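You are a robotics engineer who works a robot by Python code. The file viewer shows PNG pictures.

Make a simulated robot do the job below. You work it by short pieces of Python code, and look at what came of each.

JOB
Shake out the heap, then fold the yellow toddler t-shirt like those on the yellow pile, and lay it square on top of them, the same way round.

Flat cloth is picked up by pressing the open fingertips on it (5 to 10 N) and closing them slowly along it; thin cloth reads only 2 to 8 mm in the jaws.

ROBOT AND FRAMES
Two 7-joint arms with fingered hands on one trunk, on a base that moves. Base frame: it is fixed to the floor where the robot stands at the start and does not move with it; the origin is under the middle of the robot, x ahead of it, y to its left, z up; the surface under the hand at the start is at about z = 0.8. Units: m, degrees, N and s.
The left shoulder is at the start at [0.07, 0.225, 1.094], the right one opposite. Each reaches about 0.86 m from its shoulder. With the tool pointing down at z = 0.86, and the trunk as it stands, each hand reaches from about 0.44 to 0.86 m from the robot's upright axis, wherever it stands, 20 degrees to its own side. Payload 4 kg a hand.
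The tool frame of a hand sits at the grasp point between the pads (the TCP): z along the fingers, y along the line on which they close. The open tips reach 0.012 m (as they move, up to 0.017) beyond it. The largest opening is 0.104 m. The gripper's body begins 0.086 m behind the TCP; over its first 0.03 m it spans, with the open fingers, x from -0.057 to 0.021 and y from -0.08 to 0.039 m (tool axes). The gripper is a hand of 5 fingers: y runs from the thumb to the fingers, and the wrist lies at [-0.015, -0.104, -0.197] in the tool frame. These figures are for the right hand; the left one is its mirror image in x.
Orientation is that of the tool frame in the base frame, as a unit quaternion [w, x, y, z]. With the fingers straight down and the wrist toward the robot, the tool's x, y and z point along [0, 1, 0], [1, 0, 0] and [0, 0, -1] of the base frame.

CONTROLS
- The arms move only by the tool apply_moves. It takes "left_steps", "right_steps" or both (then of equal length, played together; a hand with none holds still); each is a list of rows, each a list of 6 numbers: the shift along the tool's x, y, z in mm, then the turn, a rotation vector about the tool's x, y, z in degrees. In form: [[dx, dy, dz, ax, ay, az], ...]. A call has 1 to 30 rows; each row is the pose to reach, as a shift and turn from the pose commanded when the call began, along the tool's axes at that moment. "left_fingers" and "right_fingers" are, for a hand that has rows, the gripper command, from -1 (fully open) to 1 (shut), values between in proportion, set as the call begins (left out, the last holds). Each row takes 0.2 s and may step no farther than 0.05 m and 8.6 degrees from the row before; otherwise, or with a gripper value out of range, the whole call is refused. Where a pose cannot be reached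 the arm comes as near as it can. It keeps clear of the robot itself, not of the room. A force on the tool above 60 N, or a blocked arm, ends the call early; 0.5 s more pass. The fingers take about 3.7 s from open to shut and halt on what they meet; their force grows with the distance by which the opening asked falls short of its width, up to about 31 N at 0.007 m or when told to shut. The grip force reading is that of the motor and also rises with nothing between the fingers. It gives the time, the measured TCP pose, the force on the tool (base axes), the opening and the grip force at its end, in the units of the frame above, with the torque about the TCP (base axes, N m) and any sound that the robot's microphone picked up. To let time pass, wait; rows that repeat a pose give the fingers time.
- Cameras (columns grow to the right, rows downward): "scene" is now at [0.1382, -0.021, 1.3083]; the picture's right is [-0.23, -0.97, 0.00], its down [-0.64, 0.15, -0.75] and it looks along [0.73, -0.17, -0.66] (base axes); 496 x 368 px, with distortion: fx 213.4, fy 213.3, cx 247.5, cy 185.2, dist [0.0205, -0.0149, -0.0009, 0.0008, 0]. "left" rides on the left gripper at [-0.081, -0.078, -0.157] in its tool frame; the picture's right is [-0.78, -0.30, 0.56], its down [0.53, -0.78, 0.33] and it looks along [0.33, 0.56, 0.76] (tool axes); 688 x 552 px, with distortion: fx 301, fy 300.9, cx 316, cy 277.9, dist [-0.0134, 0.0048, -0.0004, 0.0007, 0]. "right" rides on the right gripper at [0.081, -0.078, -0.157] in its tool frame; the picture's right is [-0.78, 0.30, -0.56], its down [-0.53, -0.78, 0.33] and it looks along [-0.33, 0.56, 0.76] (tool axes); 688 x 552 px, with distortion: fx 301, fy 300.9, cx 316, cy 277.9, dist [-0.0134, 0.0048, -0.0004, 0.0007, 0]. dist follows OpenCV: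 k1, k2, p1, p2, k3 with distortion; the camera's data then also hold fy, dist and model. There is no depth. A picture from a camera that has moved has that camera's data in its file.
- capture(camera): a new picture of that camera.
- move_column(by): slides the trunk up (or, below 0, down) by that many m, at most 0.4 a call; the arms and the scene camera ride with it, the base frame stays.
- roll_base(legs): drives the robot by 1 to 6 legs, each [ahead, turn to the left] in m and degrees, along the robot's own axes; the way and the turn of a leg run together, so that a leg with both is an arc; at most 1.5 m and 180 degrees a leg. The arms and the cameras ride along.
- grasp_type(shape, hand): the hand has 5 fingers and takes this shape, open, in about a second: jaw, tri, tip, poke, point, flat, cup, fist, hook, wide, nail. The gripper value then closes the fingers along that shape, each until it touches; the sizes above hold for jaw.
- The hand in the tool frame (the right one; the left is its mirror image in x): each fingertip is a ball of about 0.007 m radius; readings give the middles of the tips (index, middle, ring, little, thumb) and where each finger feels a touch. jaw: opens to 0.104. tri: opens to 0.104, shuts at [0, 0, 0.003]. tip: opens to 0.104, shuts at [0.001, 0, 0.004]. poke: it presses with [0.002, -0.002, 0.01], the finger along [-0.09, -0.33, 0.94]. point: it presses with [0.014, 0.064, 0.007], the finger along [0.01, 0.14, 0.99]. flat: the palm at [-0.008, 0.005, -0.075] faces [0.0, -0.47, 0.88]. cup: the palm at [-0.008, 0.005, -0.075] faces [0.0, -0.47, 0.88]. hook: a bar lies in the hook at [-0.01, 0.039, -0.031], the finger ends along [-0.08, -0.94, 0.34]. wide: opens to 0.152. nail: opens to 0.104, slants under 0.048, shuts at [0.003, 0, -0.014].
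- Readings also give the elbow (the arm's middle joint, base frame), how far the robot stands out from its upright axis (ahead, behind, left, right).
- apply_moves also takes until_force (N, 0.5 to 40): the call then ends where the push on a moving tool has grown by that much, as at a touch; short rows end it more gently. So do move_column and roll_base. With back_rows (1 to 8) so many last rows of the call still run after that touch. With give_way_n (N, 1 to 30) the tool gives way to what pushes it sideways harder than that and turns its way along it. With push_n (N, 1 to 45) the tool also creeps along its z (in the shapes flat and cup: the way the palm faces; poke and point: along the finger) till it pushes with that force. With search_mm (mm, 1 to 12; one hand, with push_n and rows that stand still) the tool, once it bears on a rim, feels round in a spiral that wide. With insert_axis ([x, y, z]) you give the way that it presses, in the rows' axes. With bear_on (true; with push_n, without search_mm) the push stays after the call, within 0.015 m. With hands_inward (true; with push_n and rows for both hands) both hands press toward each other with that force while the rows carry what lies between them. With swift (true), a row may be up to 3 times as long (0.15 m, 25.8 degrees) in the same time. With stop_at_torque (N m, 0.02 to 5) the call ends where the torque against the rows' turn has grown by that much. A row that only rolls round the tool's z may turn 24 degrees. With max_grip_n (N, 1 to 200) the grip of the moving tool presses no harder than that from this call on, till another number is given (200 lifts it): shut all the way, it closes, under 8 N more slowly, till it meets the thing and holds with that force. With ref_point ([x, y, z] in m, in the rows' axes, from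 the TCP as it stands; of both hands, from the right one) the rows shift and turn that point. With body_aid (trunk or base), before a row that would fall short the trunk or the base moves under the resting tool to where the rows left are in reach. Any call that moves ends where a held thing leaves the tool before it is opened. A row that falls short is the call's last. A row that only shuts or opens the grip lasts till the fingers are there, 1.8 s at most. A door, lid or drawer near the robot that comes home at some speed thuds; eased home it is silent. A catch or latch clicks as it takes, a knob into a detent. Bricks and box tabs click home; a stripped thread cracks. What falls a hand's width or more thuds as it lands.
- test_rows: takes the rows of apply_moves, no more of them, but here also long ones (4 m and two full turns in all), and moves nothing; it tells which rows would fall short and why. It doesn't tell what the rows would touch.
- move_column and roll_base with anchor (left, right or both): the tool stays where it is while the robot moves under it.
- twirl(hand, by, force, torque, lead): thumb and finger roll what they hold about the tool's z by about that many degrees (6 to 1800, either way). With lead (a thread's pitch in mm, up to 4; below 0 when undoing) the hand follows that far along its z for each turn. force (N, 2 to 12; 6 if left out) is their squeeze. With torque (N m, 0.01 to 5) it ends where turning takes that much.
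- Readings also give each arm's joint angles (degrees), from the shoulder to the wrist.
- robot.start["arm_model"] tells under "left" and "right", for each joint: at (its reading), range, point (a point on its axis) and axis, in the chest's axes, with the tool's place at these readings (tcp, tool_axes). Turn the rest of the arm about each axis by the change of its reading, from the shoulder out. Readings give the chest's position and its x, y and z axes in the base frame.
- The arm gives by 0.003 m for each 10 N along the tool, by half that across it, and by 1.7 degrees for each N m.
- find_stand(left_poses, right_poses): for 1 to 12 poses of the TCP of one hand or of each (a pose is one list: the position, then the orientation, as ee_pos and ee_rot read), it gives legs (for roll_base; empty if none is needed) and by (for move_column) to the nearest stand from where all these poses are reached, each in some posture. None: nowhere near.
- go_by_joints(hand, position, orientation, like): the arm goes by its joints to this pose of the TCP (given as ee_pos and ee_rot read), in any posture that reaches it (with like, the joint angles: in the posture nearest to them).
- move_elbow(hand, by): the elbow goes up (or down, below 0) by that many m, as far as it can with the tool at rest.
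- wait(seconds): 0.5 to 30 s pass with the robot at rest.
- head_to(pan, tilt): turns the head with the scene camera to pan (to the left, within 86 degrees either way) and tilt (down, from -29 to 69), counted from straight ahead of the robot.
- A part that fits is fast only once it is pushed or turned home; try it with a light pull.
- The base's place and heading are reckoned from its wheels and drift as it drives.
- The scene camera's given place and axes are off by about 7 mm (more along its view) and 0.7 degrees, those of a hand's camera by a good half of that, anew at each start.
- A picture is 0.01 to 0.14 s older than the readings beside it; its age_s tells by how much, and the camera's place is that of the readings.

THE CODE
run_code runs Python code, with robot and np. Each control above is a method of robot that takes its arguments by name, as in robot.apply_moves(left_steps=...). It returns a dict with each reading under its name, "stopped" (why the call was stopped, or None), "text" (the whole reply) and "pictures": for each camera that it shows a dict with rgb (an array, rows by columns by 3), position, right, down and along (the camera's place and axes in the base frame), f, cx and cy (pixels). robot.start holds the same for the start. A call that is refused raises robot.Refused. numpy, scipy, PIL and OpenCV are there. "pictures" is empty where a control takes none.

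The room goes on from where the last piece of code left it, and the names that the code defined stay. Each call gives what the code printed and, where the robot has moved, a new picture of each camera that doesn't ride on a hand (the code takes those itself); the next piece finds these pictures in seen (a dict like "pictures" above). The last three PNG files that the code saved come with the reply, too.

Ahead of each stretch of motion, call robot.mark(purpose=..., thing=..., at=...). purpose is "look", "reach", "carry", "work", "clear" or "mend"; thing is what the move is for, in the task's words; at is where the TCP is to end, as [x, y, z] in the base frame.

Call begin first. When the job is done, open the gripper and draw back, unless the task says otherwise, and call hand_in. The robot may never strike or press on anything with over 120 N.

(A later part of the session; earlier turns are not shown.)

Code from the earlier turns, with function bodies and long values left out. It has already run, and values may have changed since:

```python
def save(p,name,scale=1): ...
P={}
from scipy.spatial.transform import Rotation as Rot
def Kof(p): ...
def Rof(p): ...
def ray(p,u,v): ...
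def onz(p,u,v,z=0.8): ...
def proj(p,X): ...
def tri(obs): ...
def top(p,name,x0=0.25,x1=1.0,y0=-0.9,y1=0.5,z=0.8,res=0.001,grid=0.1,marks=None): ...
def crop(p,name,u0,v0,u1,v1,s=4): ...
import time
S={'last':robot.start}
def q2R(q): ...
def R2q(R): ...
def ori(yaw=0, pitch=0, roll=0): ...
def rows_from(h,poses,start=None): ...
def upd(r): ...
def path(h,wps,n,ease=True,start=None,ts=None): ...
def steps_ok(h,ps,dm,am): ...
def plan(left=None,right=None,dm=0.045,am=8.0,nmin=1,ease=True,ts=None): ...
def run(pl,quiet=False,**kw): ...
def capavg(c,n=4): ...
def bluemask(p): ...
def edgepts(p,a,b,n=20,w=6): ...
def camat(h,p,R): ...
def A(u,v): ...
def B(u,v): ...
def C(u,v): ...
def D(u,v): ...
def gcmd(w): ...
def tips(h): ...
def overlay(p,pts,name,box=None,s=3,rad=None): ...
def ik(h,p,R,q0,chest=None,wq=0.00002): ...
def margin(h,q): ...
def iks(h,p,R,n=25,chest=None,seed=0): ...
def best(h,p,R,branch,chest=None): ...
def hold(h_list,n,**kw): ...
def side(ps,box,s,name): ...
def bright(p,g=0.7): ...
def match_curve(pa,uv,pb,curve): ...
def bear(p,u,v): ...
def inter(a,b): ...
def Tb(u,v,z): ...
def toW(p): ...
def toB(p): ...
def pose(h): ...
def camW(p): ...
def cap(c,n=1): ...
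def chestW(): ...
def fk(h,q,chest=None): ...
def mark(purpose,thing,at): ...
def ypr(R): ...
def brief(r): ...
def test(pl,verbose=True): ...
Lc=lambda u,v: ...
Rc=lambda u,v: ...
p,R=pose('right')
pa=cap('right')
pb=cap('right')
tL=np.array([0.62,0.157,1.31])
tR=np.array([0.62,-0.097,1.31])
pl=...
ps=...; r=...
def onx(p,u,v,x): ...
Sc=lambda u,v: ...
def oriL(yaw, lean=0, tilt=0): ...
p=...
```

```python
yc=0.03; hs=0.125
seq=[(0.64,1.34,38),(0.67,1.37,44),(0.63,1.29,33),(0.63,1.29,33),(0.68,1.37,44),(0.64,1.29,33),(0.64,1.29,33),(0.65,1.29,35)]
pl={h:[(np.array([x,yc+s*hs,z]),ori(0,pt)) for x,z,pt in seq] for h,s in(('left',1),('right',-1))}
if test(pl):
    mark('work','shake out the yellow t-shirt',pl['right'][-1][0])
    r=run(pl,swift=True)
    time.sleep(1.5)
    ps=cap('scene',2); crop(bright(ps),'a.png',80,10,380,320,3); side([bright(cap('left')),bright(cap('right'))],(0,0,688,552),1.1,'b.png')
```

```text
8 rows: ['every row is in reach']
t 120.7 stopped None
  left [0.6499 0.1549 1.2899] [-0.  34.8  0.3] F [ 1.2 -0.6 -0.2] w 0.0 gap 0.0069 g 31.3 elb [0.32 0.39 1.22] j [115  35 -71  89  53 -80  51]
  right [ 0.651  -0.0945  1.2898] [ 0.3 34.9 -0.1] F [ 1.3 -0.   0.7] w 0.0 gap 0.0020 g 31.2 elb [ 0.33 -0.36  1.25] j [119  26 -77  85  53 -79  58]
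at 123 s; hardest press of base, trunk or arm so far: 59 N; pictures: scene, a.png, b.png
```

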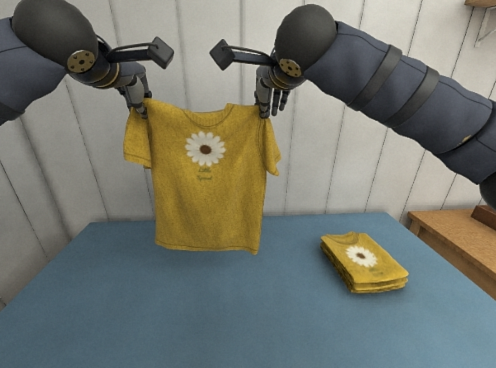

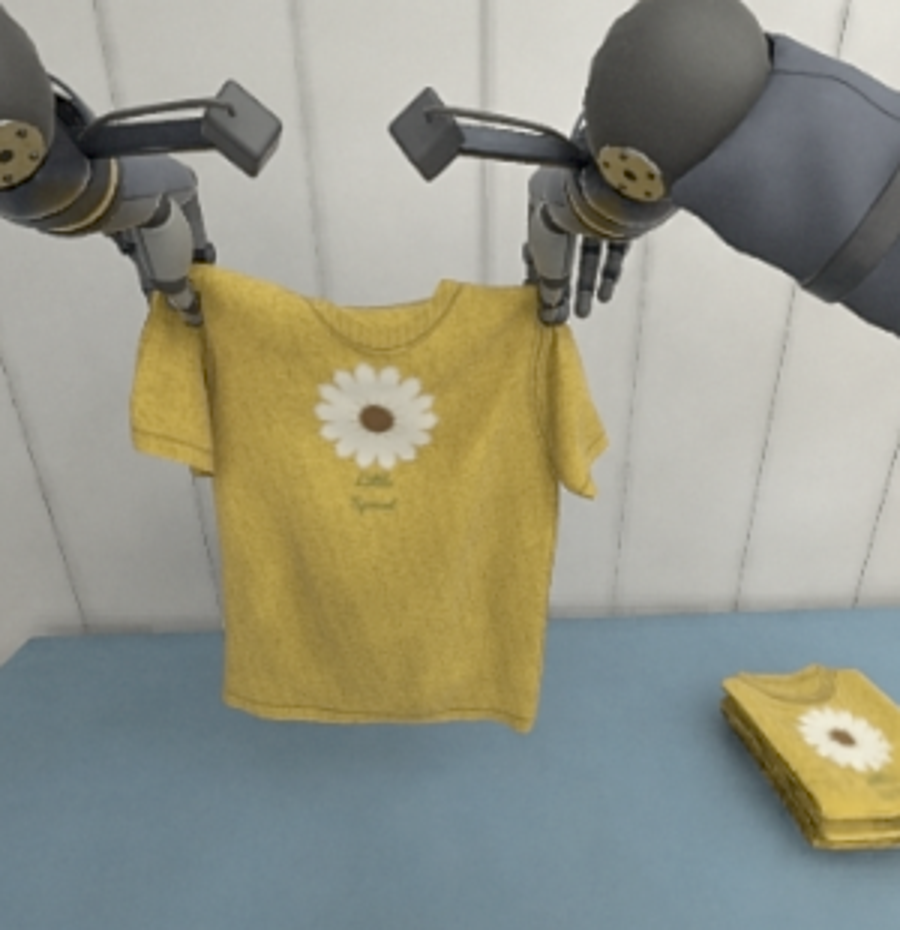

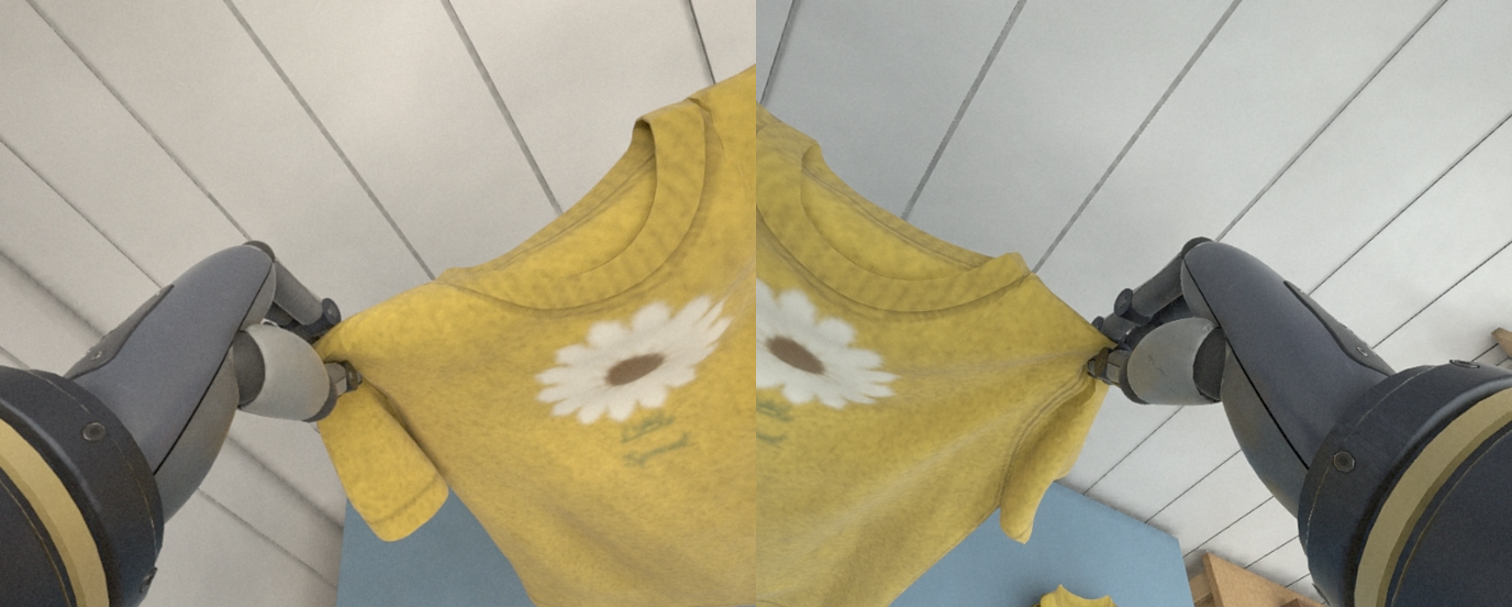

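```python
hs=0.1265
def W2(x,z,pt,ang,yaw=0):
    # ang: direction of the cloth's 'up' (90 = vertical, 0 = toward the robot); the right grip sits 2.2 cm higher on the cloth
    d=0.022*np.array([-np.cos(np.radians(ang)),0,np.sin(np.radians(ang))])
    return (np.array([x,yc+hs,z]),ori(-yaw,pt)),(np.array([x,yc-hs,z])+d,ori(yaw,pt))
w1=[W2(0.76,1.25,40,90),W2(0.83,1.21,45,90)]
pl=plan(left=[w[0] for w in w1],right=[w[1] for w in w1],dm=0.03)
w2=[W2(0.80,1.165,42,85),W2(0.72,1.085,33,70),W2(0.58,0.945,18,45),W2(0.49,0.86,6,15),W2(0.44,0.828,0,0,4)]
print(test({h:pl[h][-1:]+[w[i] for w in w2] for i,h in enumerate(('left','right'))}))
```

```text
6 rows: ['every row is in reach']
True
at 123 s; hardest press of base, trunk or arm so far: 59 N; pictures: scene
```

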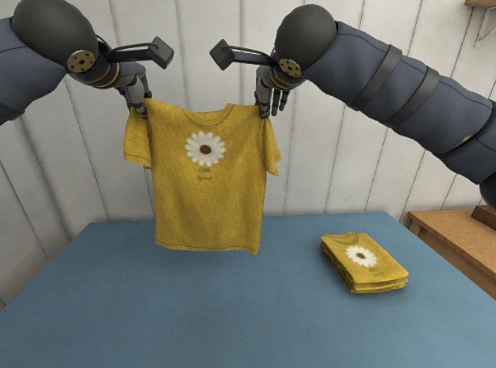

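```python
mark('work','yellow t-shirt',w2[-1][1][0])
r=upd(robot.head_to(pan=0,tilt=48))
pl=plan(left=[w[0] for w in w1],right=[w[1] for w in w1],dm=0.03)
r=run(pl,quiet=True)
if not r['stopped']:
    pl=plan(left=[w[0] for w in w2],right=[w[1] for w in w2],dm=0.028)
    r=run(pl)
else: brief(r)
ps=cap('scene',2); save(bright(ps),'a.png',2.5); side([bright(cap('left')),bright(cap('right'))],(0,0,688,552),1.1,'b.png')
```

```text
t 132.4 stopped None
  left [0.4411 0.1542 0.8273] [-4.1  0.3 -0.2] F [ 0.7  1.6 -0.4] w 0.0 gap 0.0069 g 30.9 elb [0.27 0.48 1.04] j [ 73  56 -88 136  38 -81  80]
  right [ 0.4186 -0.0958  0.8271] [3.7 0.3 0.1] F [-0.6 -1.7 -0.2] w 0.0 gap 0.0032 g 30.9 elb [ 0.33 -0.43  1.05] j [ 81  40 -97 136  38 -89  95]
at 133 s; hardest press of base, trunk or arm so far: 59 N; pictures: scene, a.png, b.png
```

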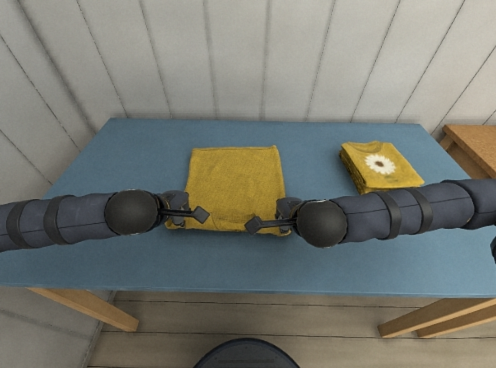

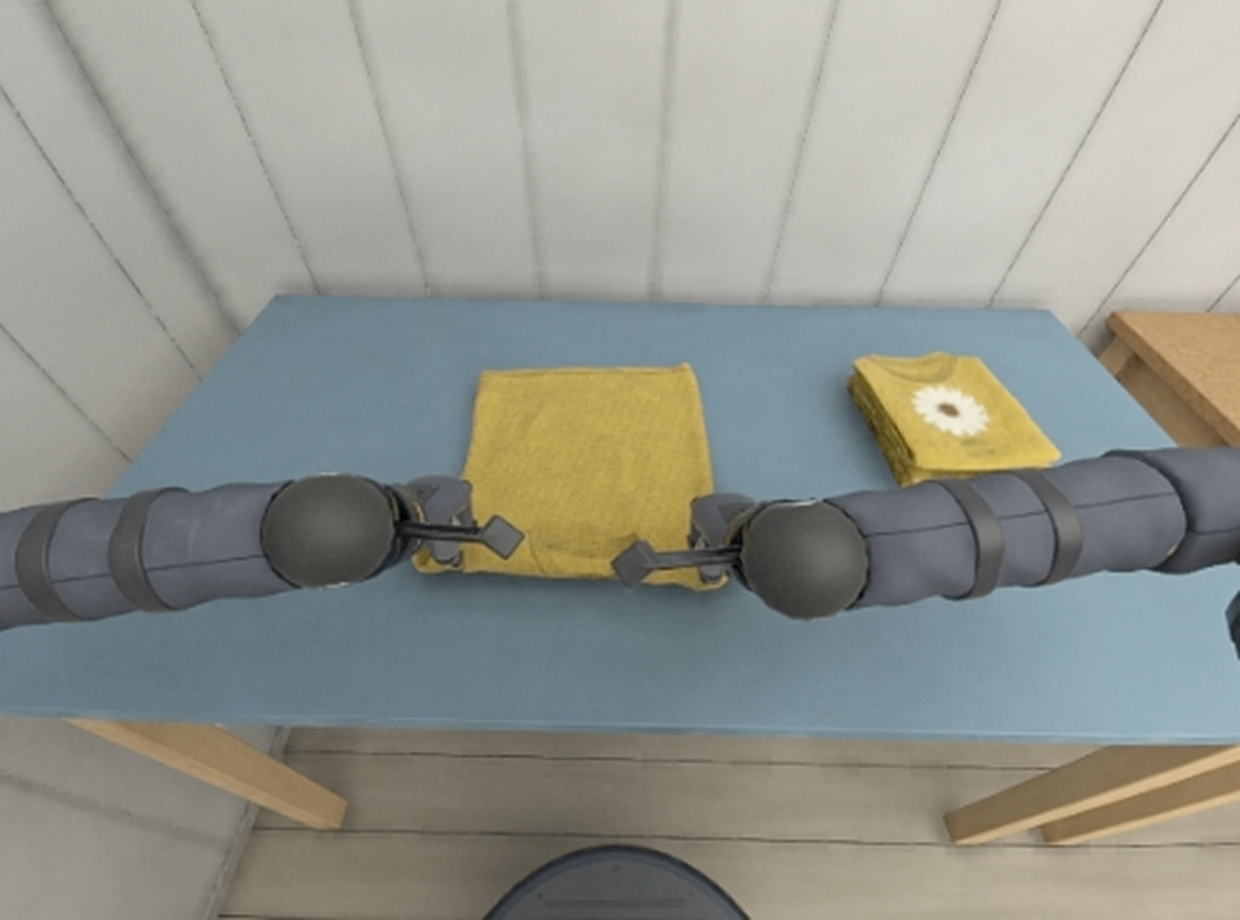

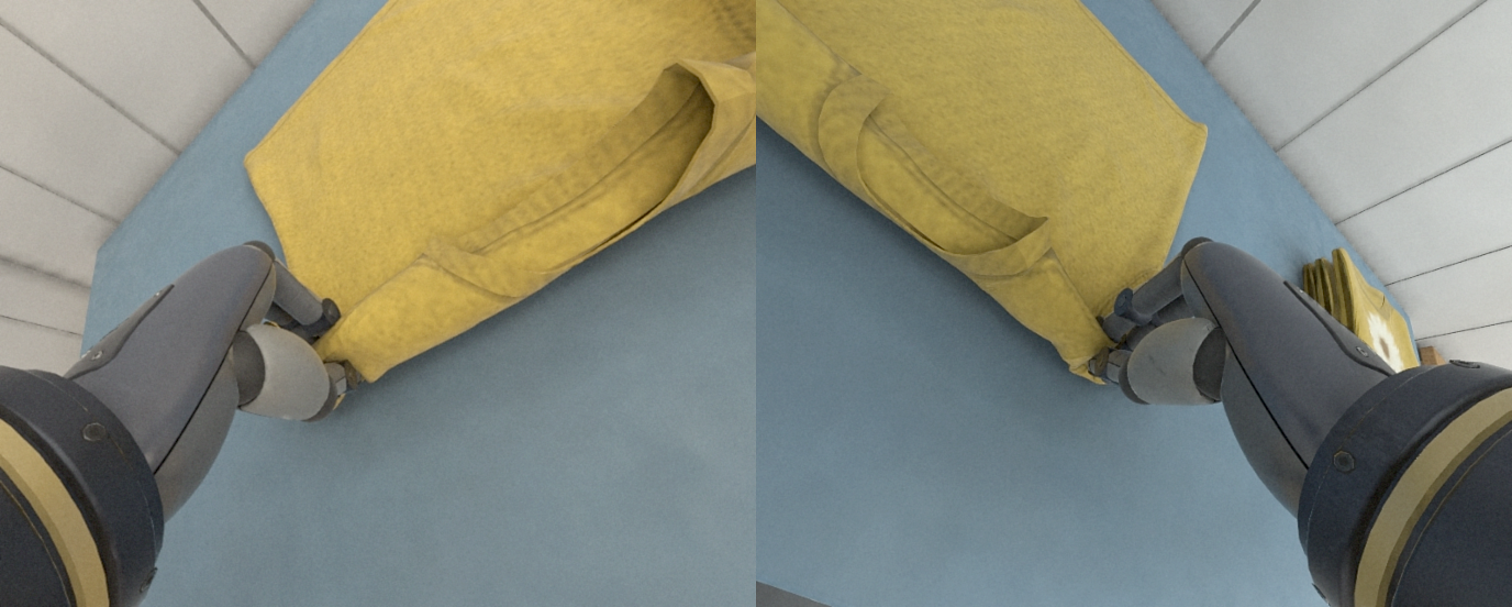

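```python
def fixS(p,du=-0.5,dv=3.6):
    q=dict(p); q['cx']=p['cx']+du; q['cy']=p['cy']+dv; return q
top(bright(fixS(ps)),'a.png',0.25,1.05,-0.6,0.4,z=0.8,res=0.001)
crop(bright(ps),'b.png',130,170,340,260,6)
for nm,o in [('hemL',[(P['left'],246/1.1,158/1.1),(fixS(ps),482/2.5,371/2.5)]),('hemR',[(P['right'],1207/1.1-688,125/1.1),(fixS(ps),689/2.5,363/2.5)]),
             ('collarR',[(P['left'],680/1.1,62/1.1),(P['right'],1048/1.1-688,216/1.1)]),('collarL',[(P['left'],428/1.1,238/1.1),(P['right'],885/1.1-688,88/1.1)])]:
    X,e=tri(o); print(nm,X.round(3),np.round(e,4))
print(onz(P['left'],246/1.1,158/1.1,0.8),onz(P['right'],1207/1.1-688,125/1.1,0.8))
```

```text
hemL [0.791 0.194 0.799] [0.0023 0.0023]
hemR [ 0.781 -0.11   0.82 ] [0.0038 0.0038]
collarR [ 0.444 -0.021  0.867] [0.0022 0.0022]
collarL [0.474 0.078 0.835] [0.0001 0.0001]
[0.78712416 0.19061434 0.8       ] [ 0.83837117 -0.11760498  0.8       ]
at 133 s; hardest press of base, trunk or arm so far: 59 N; pictures: a.png, b.png
```

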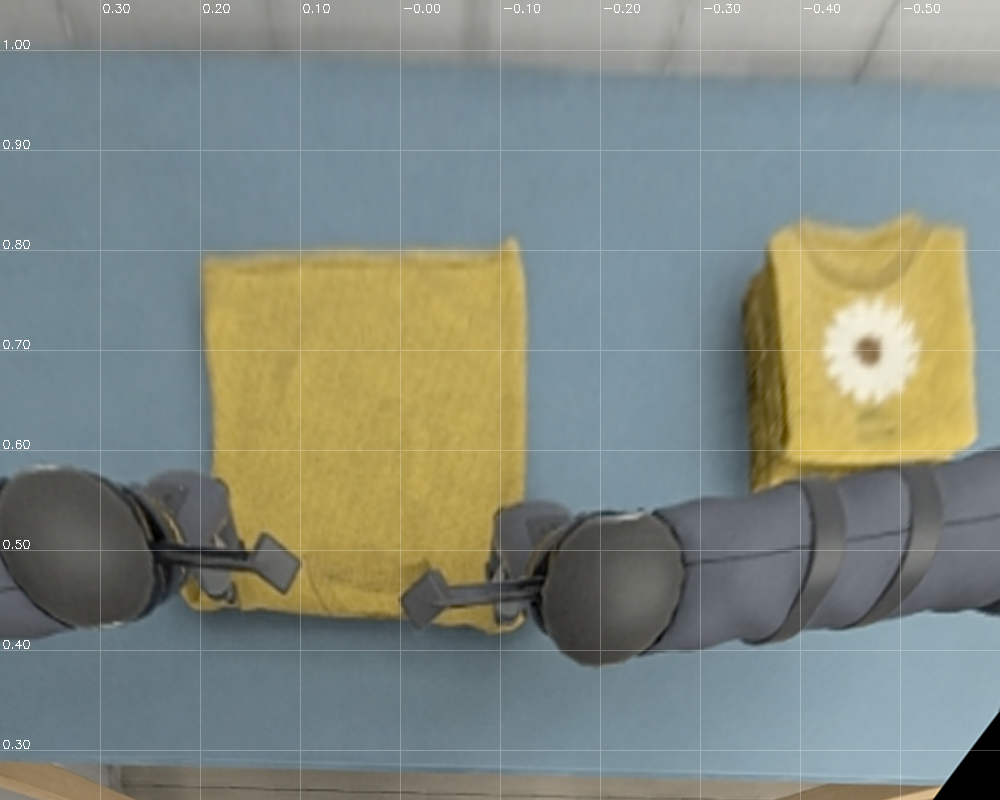

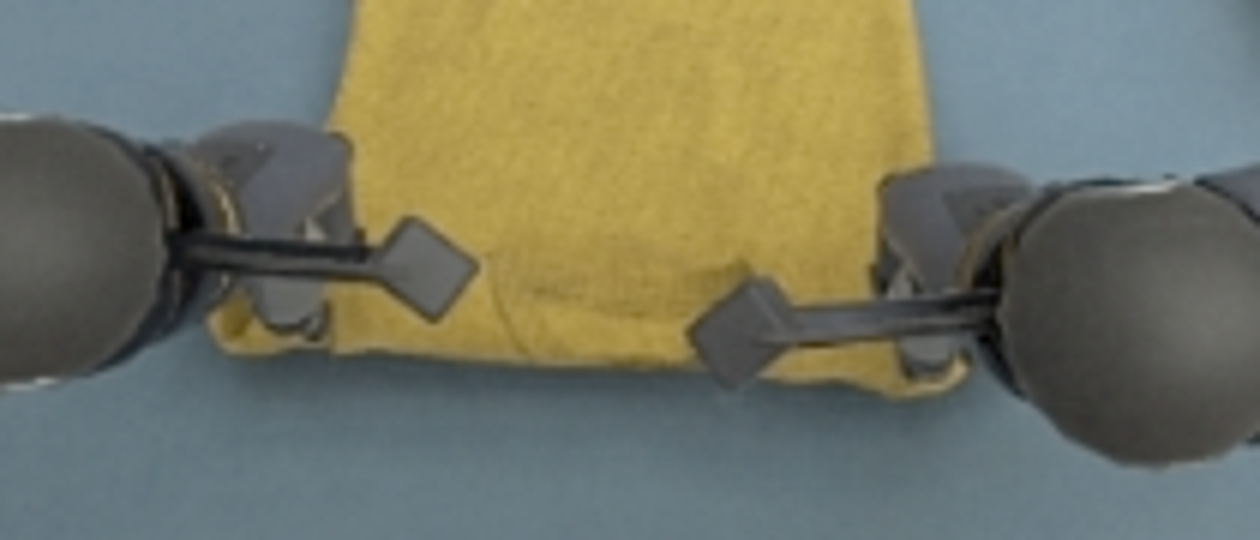

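```python
for dx,pt,yw in [(-0.03,0,10),(-0.04,0,20),(-0.04,15,20),(-0.045,25,25),(-0.045,30,10)]:
    pl=plan(left=[(np.array([0.44+dx,0.157,0.825]),ori(-yw,pt))],right=[(np.array([0.42+dx,-0.097,0.825]),ori(yw,pt))],dm=0.015,am=5)
    print(dx,pt,yw); test(pl)
print(S['last']['chest position'],S['last']['trunk travel left (down, up)'])
```

```text
-0.03 0 10
3 rows: ['every row is in reach']
-0.04 0 20
4 rows: ['every row is in reach']
-0.04 15 20
6 rows: ['left hand would fall short: row 4, 5, 6 (row 4: joint 4 at its end (1 is at the shoulder); short by 0.004 m and 2.0 degrees; the last pose is in reach with the trunk moved by 0.05 m; with body_aid the robot looks for a place from which the rows are in reach)', 'right hand would fall short: row 4, 5, 6 (row 4: joint 4 at its end (1 is at the shoulder); short by 0.005 m and 2.0 degrees; the last pose is in reach with the trunk moved by 0.05 m; with body_aid the robot looks for a place from which the rows are in reach)']
-0.045 25 25
8 rows: ['left hand would fall short: row 4, 5, 6, 7, 8 (row 4: joint 4 at its end (1 is at the shoulder); short by 0.003 m and 1.0 degrees; the last pose is in reach with the trunk moved by 0.05 m; with body_aid the robot looks for a place from which the rows are in reach)', 'right hand would fall short: row 4, 5, 6, 7, 8 (row 4: joint 4 at its end (1 is at the shoulder); short by 0.004 m and 2.0 degrees; the last pose is in reach with the trunk moved by 0.05 m; with body_aid the robot looks for a place from which the rows are in reach)']
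-0.045 30 10
8 rows: ['left hand would fall short: row 4, 5, 6, 7, 8 (row 4: joint 4 at its end (1 is at the shoulder); short by 0.007 m and 4.0 degrees; the last pose is in reach with the trunk moved by 0.05 m; with body_aid the robot looks for a place from which the rows are in reach)', 'right hand would fall short: row 4, 5, 6, 7, 8 (row 4: joint 4 at its end (1 is at the shoulder); short by 0.004 m and 2.0 degrees; the last pose is in reach with the trunk moved by 0.05 m; with body_aid the robot looks for a place from which the rows are in reach)']
[0.0456, -0.3212, 1.0944] [-0.589, 0.351]
at 133 s; hardest press of base, trunk or arm so far: 59 N; pictures: scene
```

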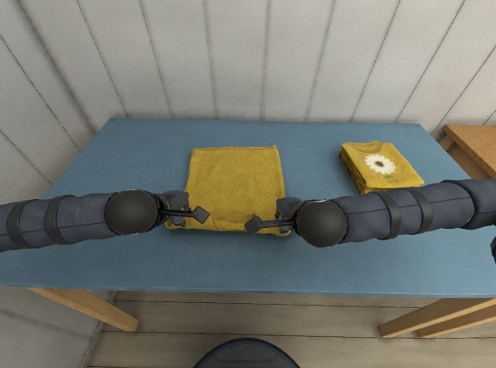

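```python
mark('work','yellow t-shirt',[0.38,-0.097,0.82])
r=upd(robot.move_column(by=0.07,anchor='both')); CH=chestW()
pl=plan(left=[(np.array([0.398,0.158,0.820]),ori(-10,22))],right=[(np.array([0.380,-0.098,0.820]),ori(10,22))],dm=0.012,am=5)
if test(pl):
    r=run(pl)
    ps=cap('scene',2); top(bright(fixS(ps)),'a.png',0.25,0.9,-0.4,0.4,z=0.8,res=0.001); side([bright(cap('left')),bright(cap('right'))],(0,0,688,552),1.1,'b.png')
```

```text
6 rows: ['every row is in reach']
t 136.2 stopped None
  left [0.3974 0.158  0.8205] [-9.8 21.8 -0.1] F [1.9 0.8 0. ] w 0.0 gap 0.0069 g 30.7 elb [0.2  0.5  1.05] j [  50   62 -102  140  -20  -72   95]
  right [ 0.3802 -0.0981  0.8205] [10.1 21.6 -0.2] F [ 0.9 -0.7  0.8] w 0.0 gap 0.0032 g 31.5 elb [ 0.3  -0.43  1.04] j [  64   40 -119  139  -16  -92  104]
at 137 s; hardest press of base, trunk or arm so far: 59 N; pictures: scene, a.png, b.png
```

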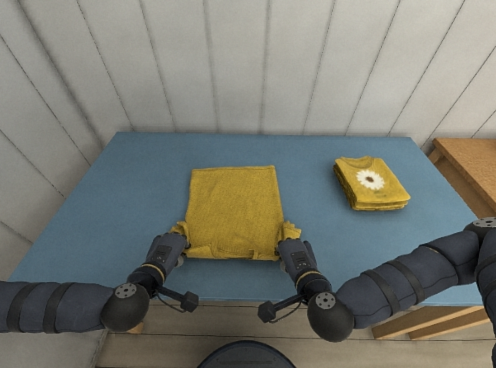

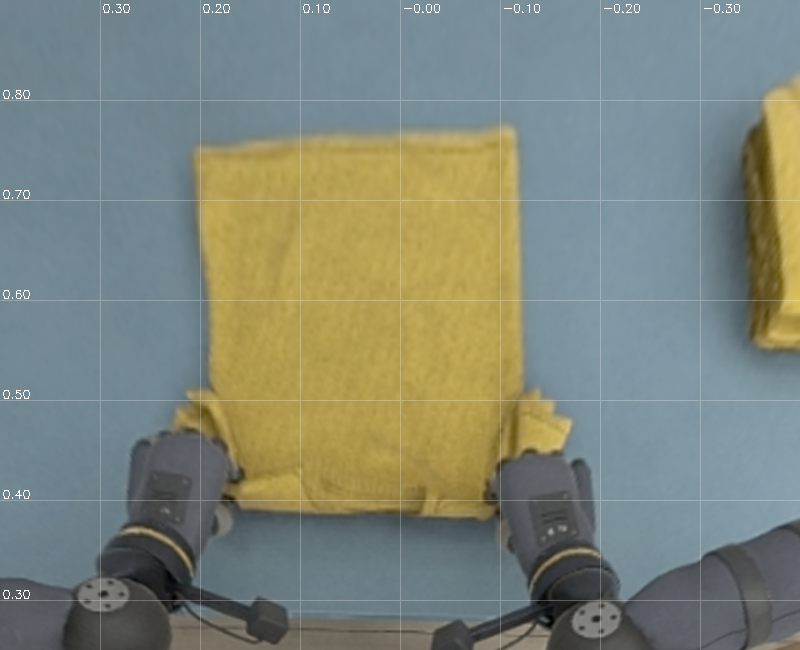

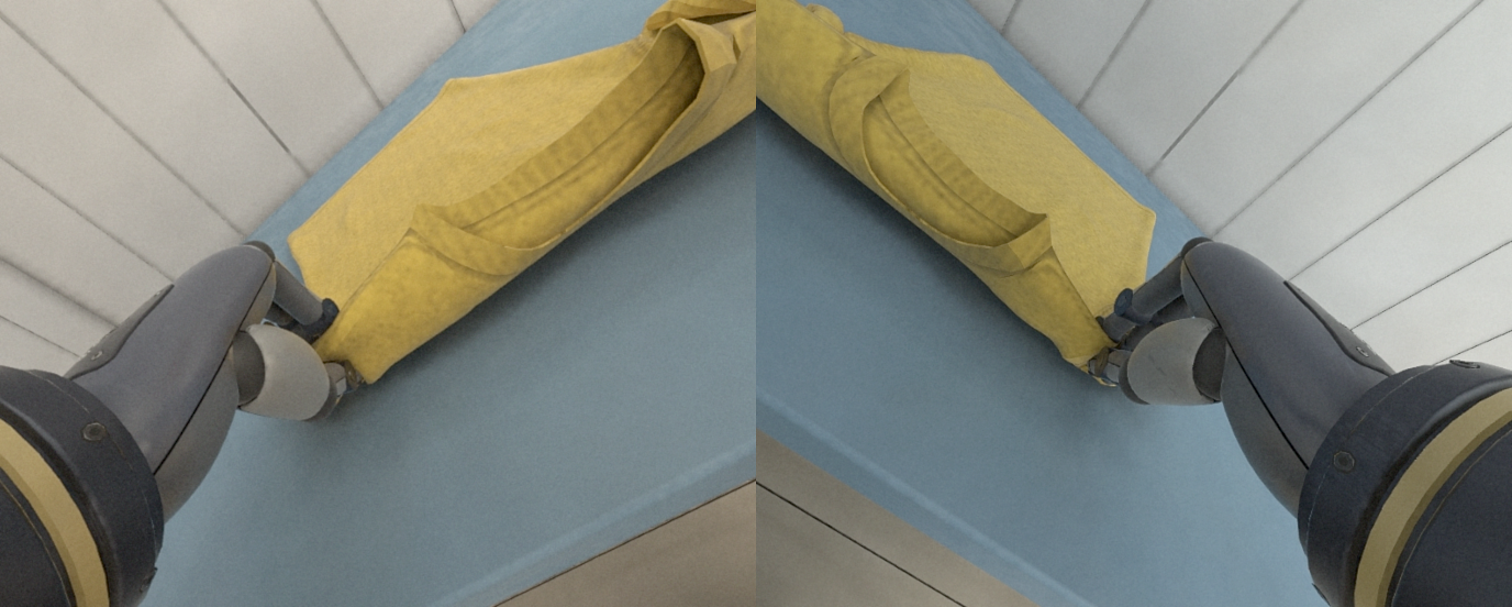

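```python
mark('clear','yellow t-shirt',[0.38,-0.098,0.82])
r=hold(['left','right'],2,left_fingers=gcmd(0.03),right_fingers=gcmd(0.03)); brief(r)
time.sleep(1)
ps=cap('scene',2); top(bright(fixS(ps)),'a.png',0.25,0.6,-0.25,0.35,z=0.8,res=0.0005); side([bright(cap('left')),bright(cap('right'))],(0,0,688,552),1.1,'b.png')
```

```text
t 138.3 stopped None
  left [0.3976 0.1578 0.8206] [-9.7 21.6 -0.1] F [1.6 0.8 0.8] w 0.0304 gap 0.0453 g 0.1 elb [0.2  0.5  1.05] j [  50   62 -102  140  -20  -72   95]
  right [ 0.3799 -0.0981  0.8208] [10.1 21.4 -0. ] F [ 0.  -0.6  2.3] w 0.0304 gap 0.0449 g 0.1 elb [ 0.3  -0.43  1.04] j [  64   40 -119  139  -16  -92  104]
  * left_touch: [-, -, -, -, [-0.0037, -0.0259, 0.0118]]
  * right_touch: [-, -, -, -, [0.0045, -0.0261, 0.0109]]
at 138 s; hardest press of base, trunk or arm so far: 59 N; pictures: scene, a.png, b.png
```

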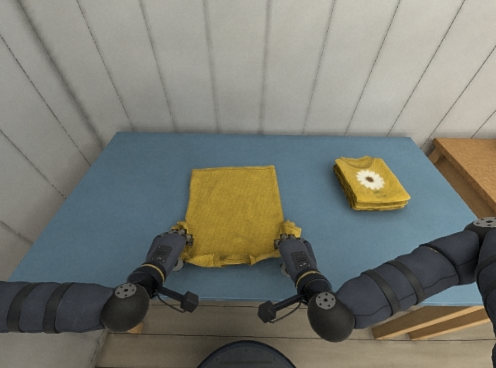

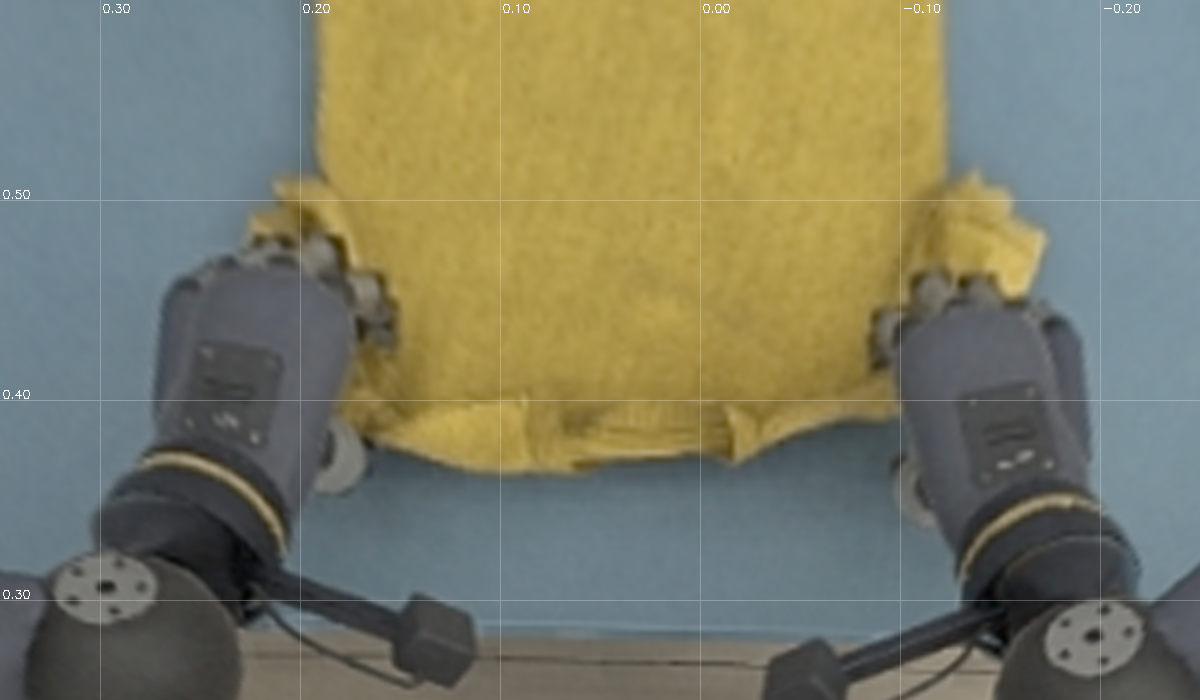

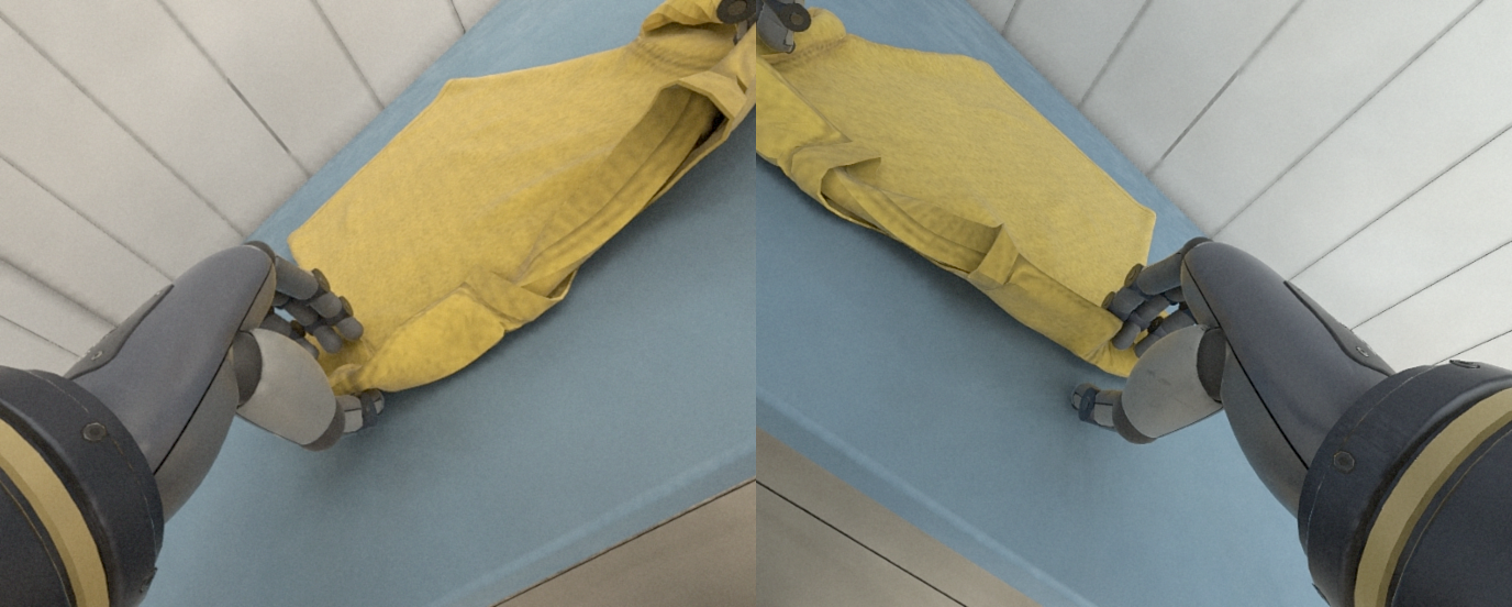

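```python
tL=np.array([0.45,0.30,0.92]); tR=np.array([0.45,-0.23,0.92])
pl=plan(left=[([0.395,0.165,0.865],ori(-14,15)),(tL,ori(-60,0))],right=[([0.38,-0.105,0.865],ori(14,15)),(tR,ori(60,0))],ts=[0.3,1])
if test(pl):
    mark('reach','sleeves of the yellow t-shirt',tR)
    r=run(pl)
    pS10=fixS(cap('scene',4)); pL10=cap('left',2); pR10=cap('right',2)
    top(bright(pS10),'a.png',0.28,0.85,-0.3,0.4,z=0.805,res=0.0006,grid=0.05); save(bright(pL10),'b.png',1.7); save(bright(pR10),'c.png',1.7)
```

```text
11 rows: ['left hand would fall short: row 3, 4, 5 (row 3: joint 4 at its end (1 is at the shoulder); short by 0.012 m and 2.0 degrees; another posture of the arm reaches the last pose; with body_aid the robot looks for a place from which the rows are in reach)', 'right hand would fall short: row 3, 4, 5, 6, 7, 8 (row 3: joint 4 at its end (1 is at the shoulder); short by 0.006 m and 1.0 degrees; another posture of the arm reaches the last pose; with body_aid the robot looks for a place from which the rows are in reach)']
at 138 s; hardest press of base, trunk or arm so far: 59 N; pictures: scene
```

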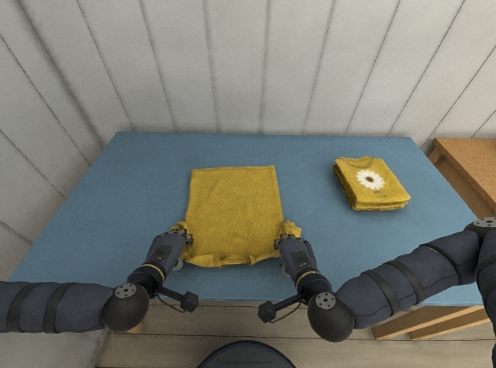

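```python
tL=np.array([0.46,0.30,0.92]); tR=np.array([0.46,-0.23,0.92])
pl=plan(left=[([0.402,0.165,0.86],ori(-28,8)),(tL,ori(-60,0))],right=[([0.392,-0.105,0.86],ori(28,8)),(tR,ori(60,0))],ts=[0.38,1])
if test(pl):
    mark('reach','sleeves of the yellow t-shirt',tR)
    r=run(pl)
    pS10=fixS(cap('scene',4)); pL10=cap('left',2); pR10=cap('right',2)
    top(bright(pS10),'a.png',0.28,0.85,-0.3,0.4,z=0.805,res=0.0006,grid=0.05); save(bright(pL10),'b.png',1.7); save(bright(pR10),'c.png',1.7)
```

```text
9 rows: ['every row is in reach']
t 140.8 stopped None
  left [0.4599 0.2995 0.9212] [-60.1   0.3   0.2] F [ 1.7  0.9 -0.8] w 0.0308 gap 0.0453 g 0.0 elb [0.15 0.54 1.16] j [  93   80 -102  111  109  -50  -38]
  right [ 0.4596 -0.2301  0.9209] [60.1  0.  -0.2] F [-0.4 -0.5 -1.1] w 0.0297 gap 0.0449 g 0.0 elb [ 0.2  -0.53  1.19] j [ 107   69 -119  118  101  -40  -20]
at 141 s; hardest press of base, trunk or arm so far: 59 N; pictures: scene, a.png, b.png, c.png
```

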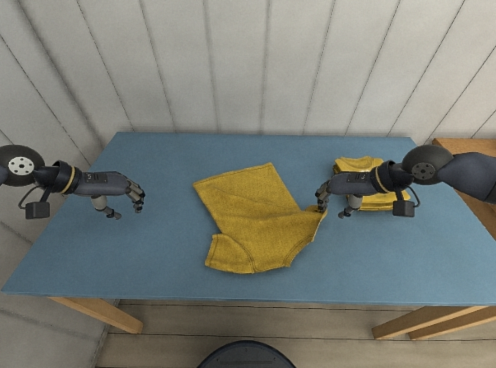

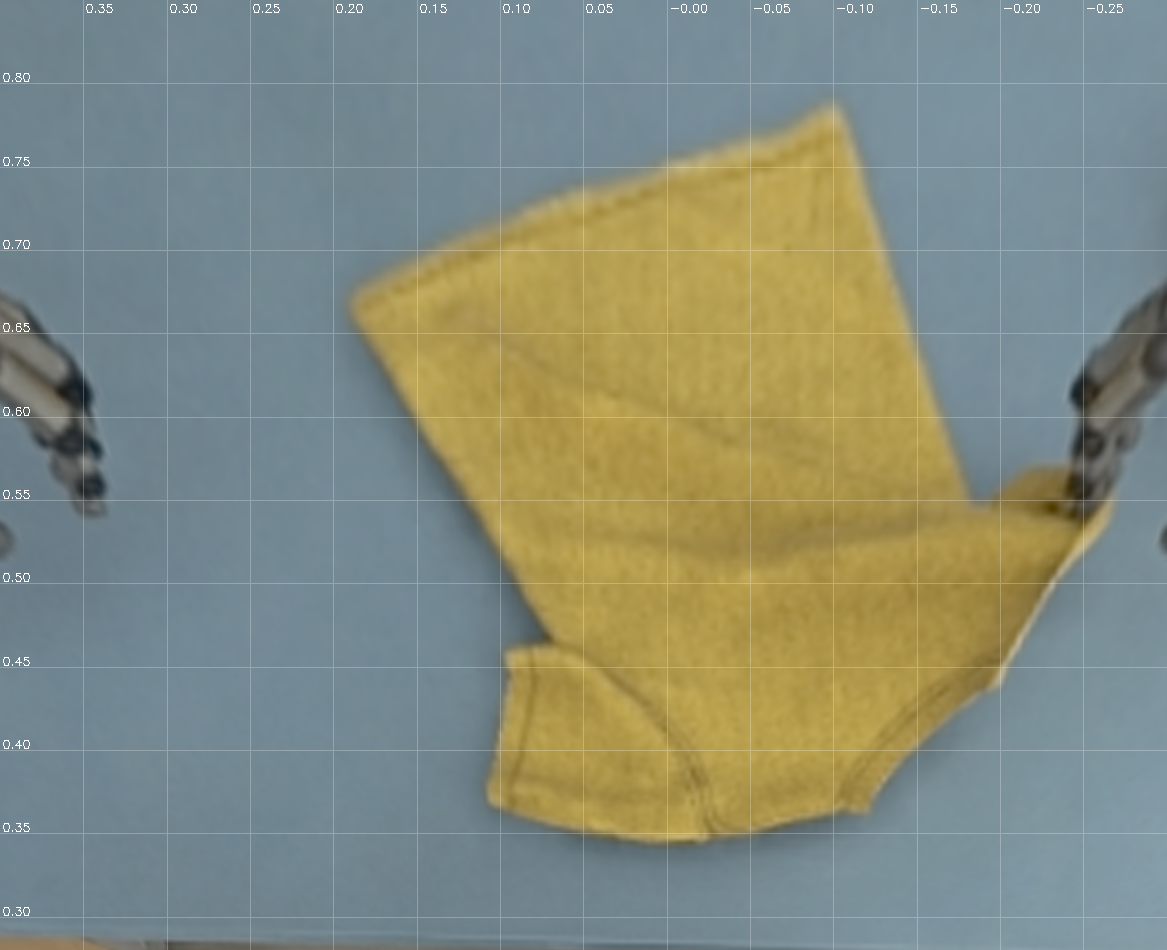

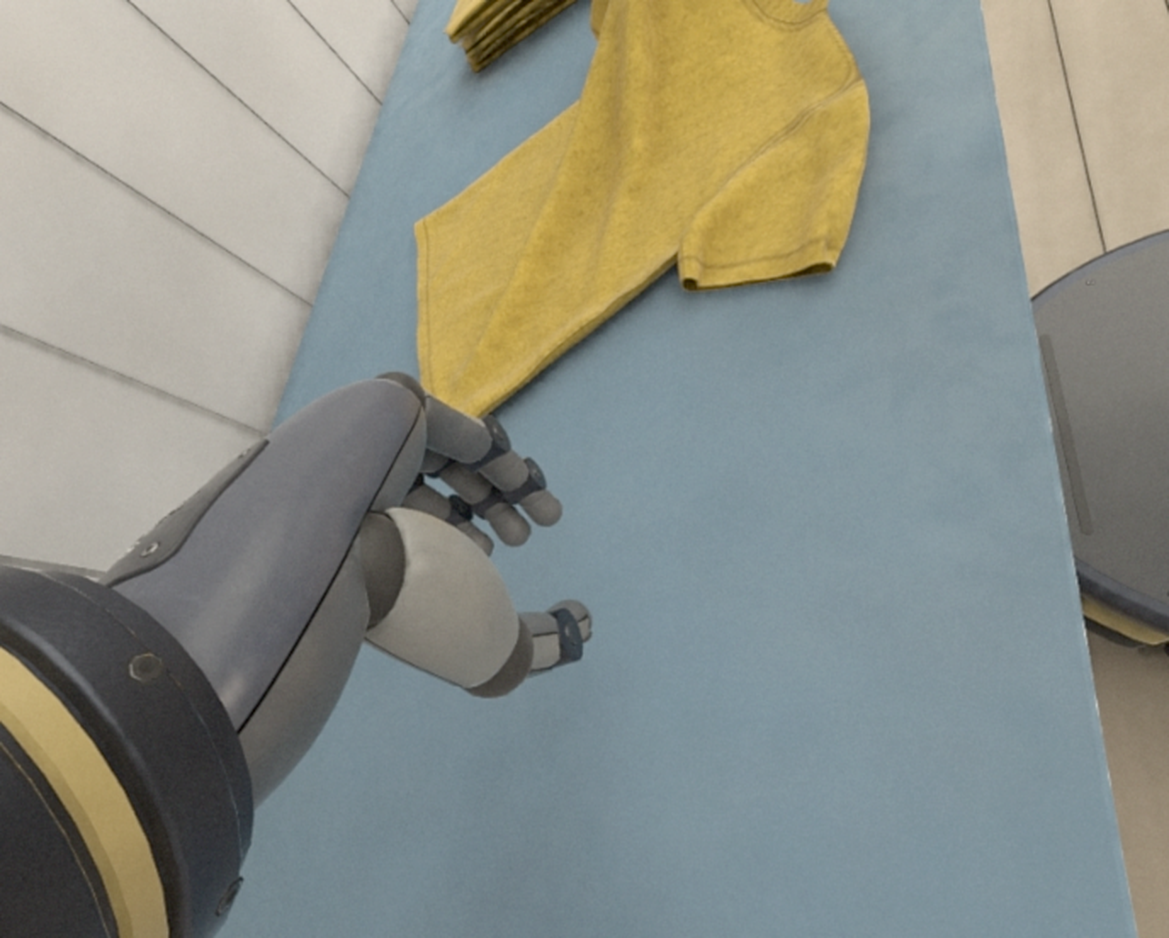

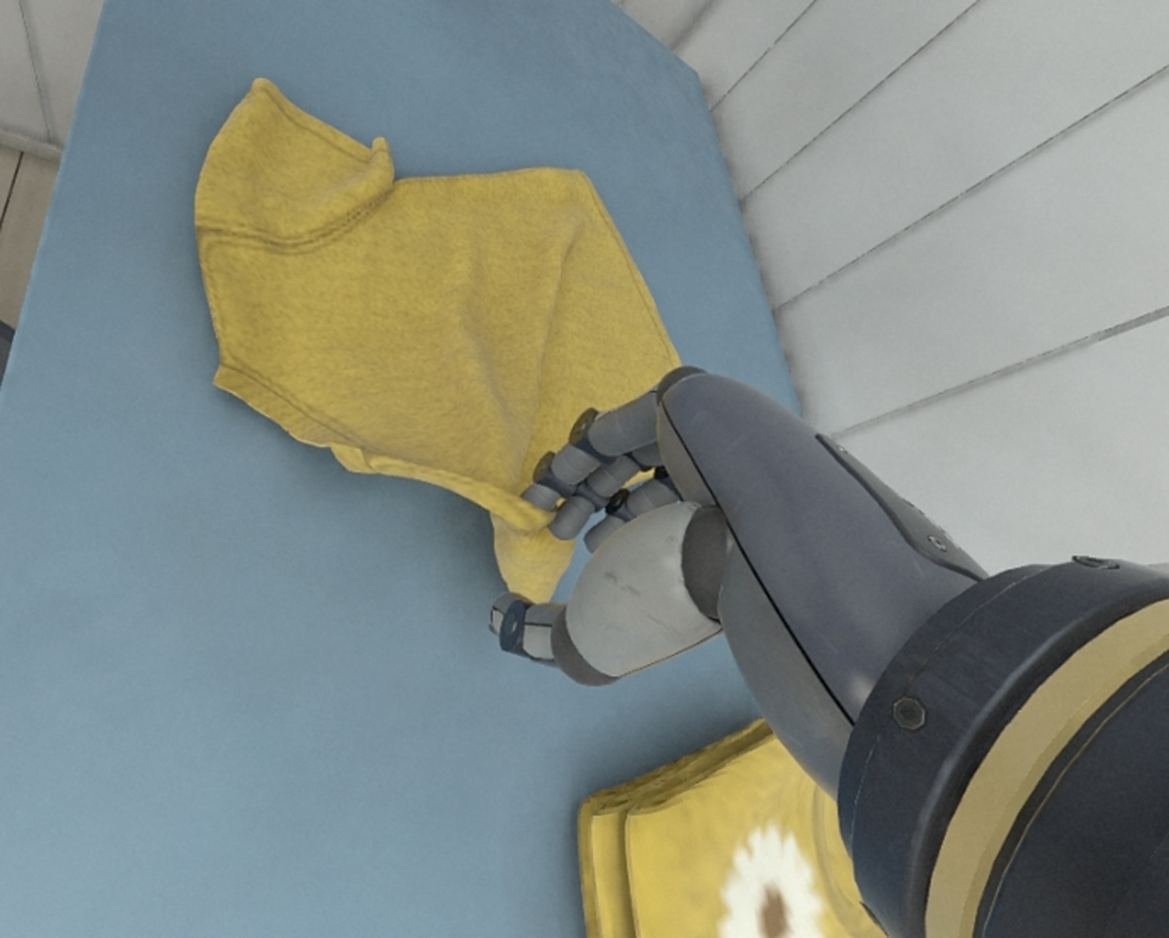

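```python
def fixR(p,dv=-4.0):
    q=dict(p); q['position']=np.array(p['position'])+0.004*np.array(p['down']); return q
pR10f=fixR(pR10)
def topS(u,v,x1=0.85,y1=0.4,res=0.0006): return np.array([x1-v*res,y1-u*res])
for nm,a,b,s in [('cuff top',(833,268),(260,79),(490,802)),('cuff low',(685,288),(380,138),(507,652)),('seam top',(864,80),(197,228),(708,838)),('hemR',(417,222),None,(833,103)),('hemL',None,(580,171),(350,302)),('collarL',(828,8),(214,383),(868,812))]:
    out=[]
    if a: out.append(onz(pL10,a[0]/1.7,a[1]/1.7,0.805)[:2].round(3))
    if b: out.append(onz(pR10f,b[0]/1.7,b[1]/1.7,0.805)[:2].round(3))
    print(nm,out,topS(*s).round(3), tri([(pL10,a[0]/1.7,a[1]/1.7),(pR10f,b[0]/1.7,b[1]/1.7)])[0].round(3) if a and b else '')
crop(bright(pR10),'a.png',230,220,420,400,6)
print(S['last']['right_fingertips'])
```

```text
cuff top [array([0.369, 0.107]), array([0.372, 0.112])] [0.369 0.106] [0.37  0.109 0.807]
cuff low [array([0.454, 0.091]), array([0.452, 0.107])] [0.459 0.096] [0.45  0.098 0.812]
seam top [array([ 0.346, -0.028]), array([ 0.347, -0.024])] [ 0.347 -0.025] [ 0.346 -0.026  0.807]
hemR [array([ 0.779, -0.114])] [ 0.788 -0.1  ] 
hemL [array([0.662, 0.19 ])] [0.669 0.19 ] 
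collarL [array([ 0.362, -0.112]), array([ 0.361, -0.117])] [ 0.363 -0.121] [ 0.361 -0.116  0.802]
[[0.0064, 0.0212, 0.0038], [-0.0106, 0.0219, 0.0039], [-0.0265, 0.0231, 0.0001], [-0.0433, 0.0245, -0.0118], [0.0, -0.0233, 0.0025]]
at 141 s; hardest press of base, trunk or arm so far: 59 N; pictures: a.png
```

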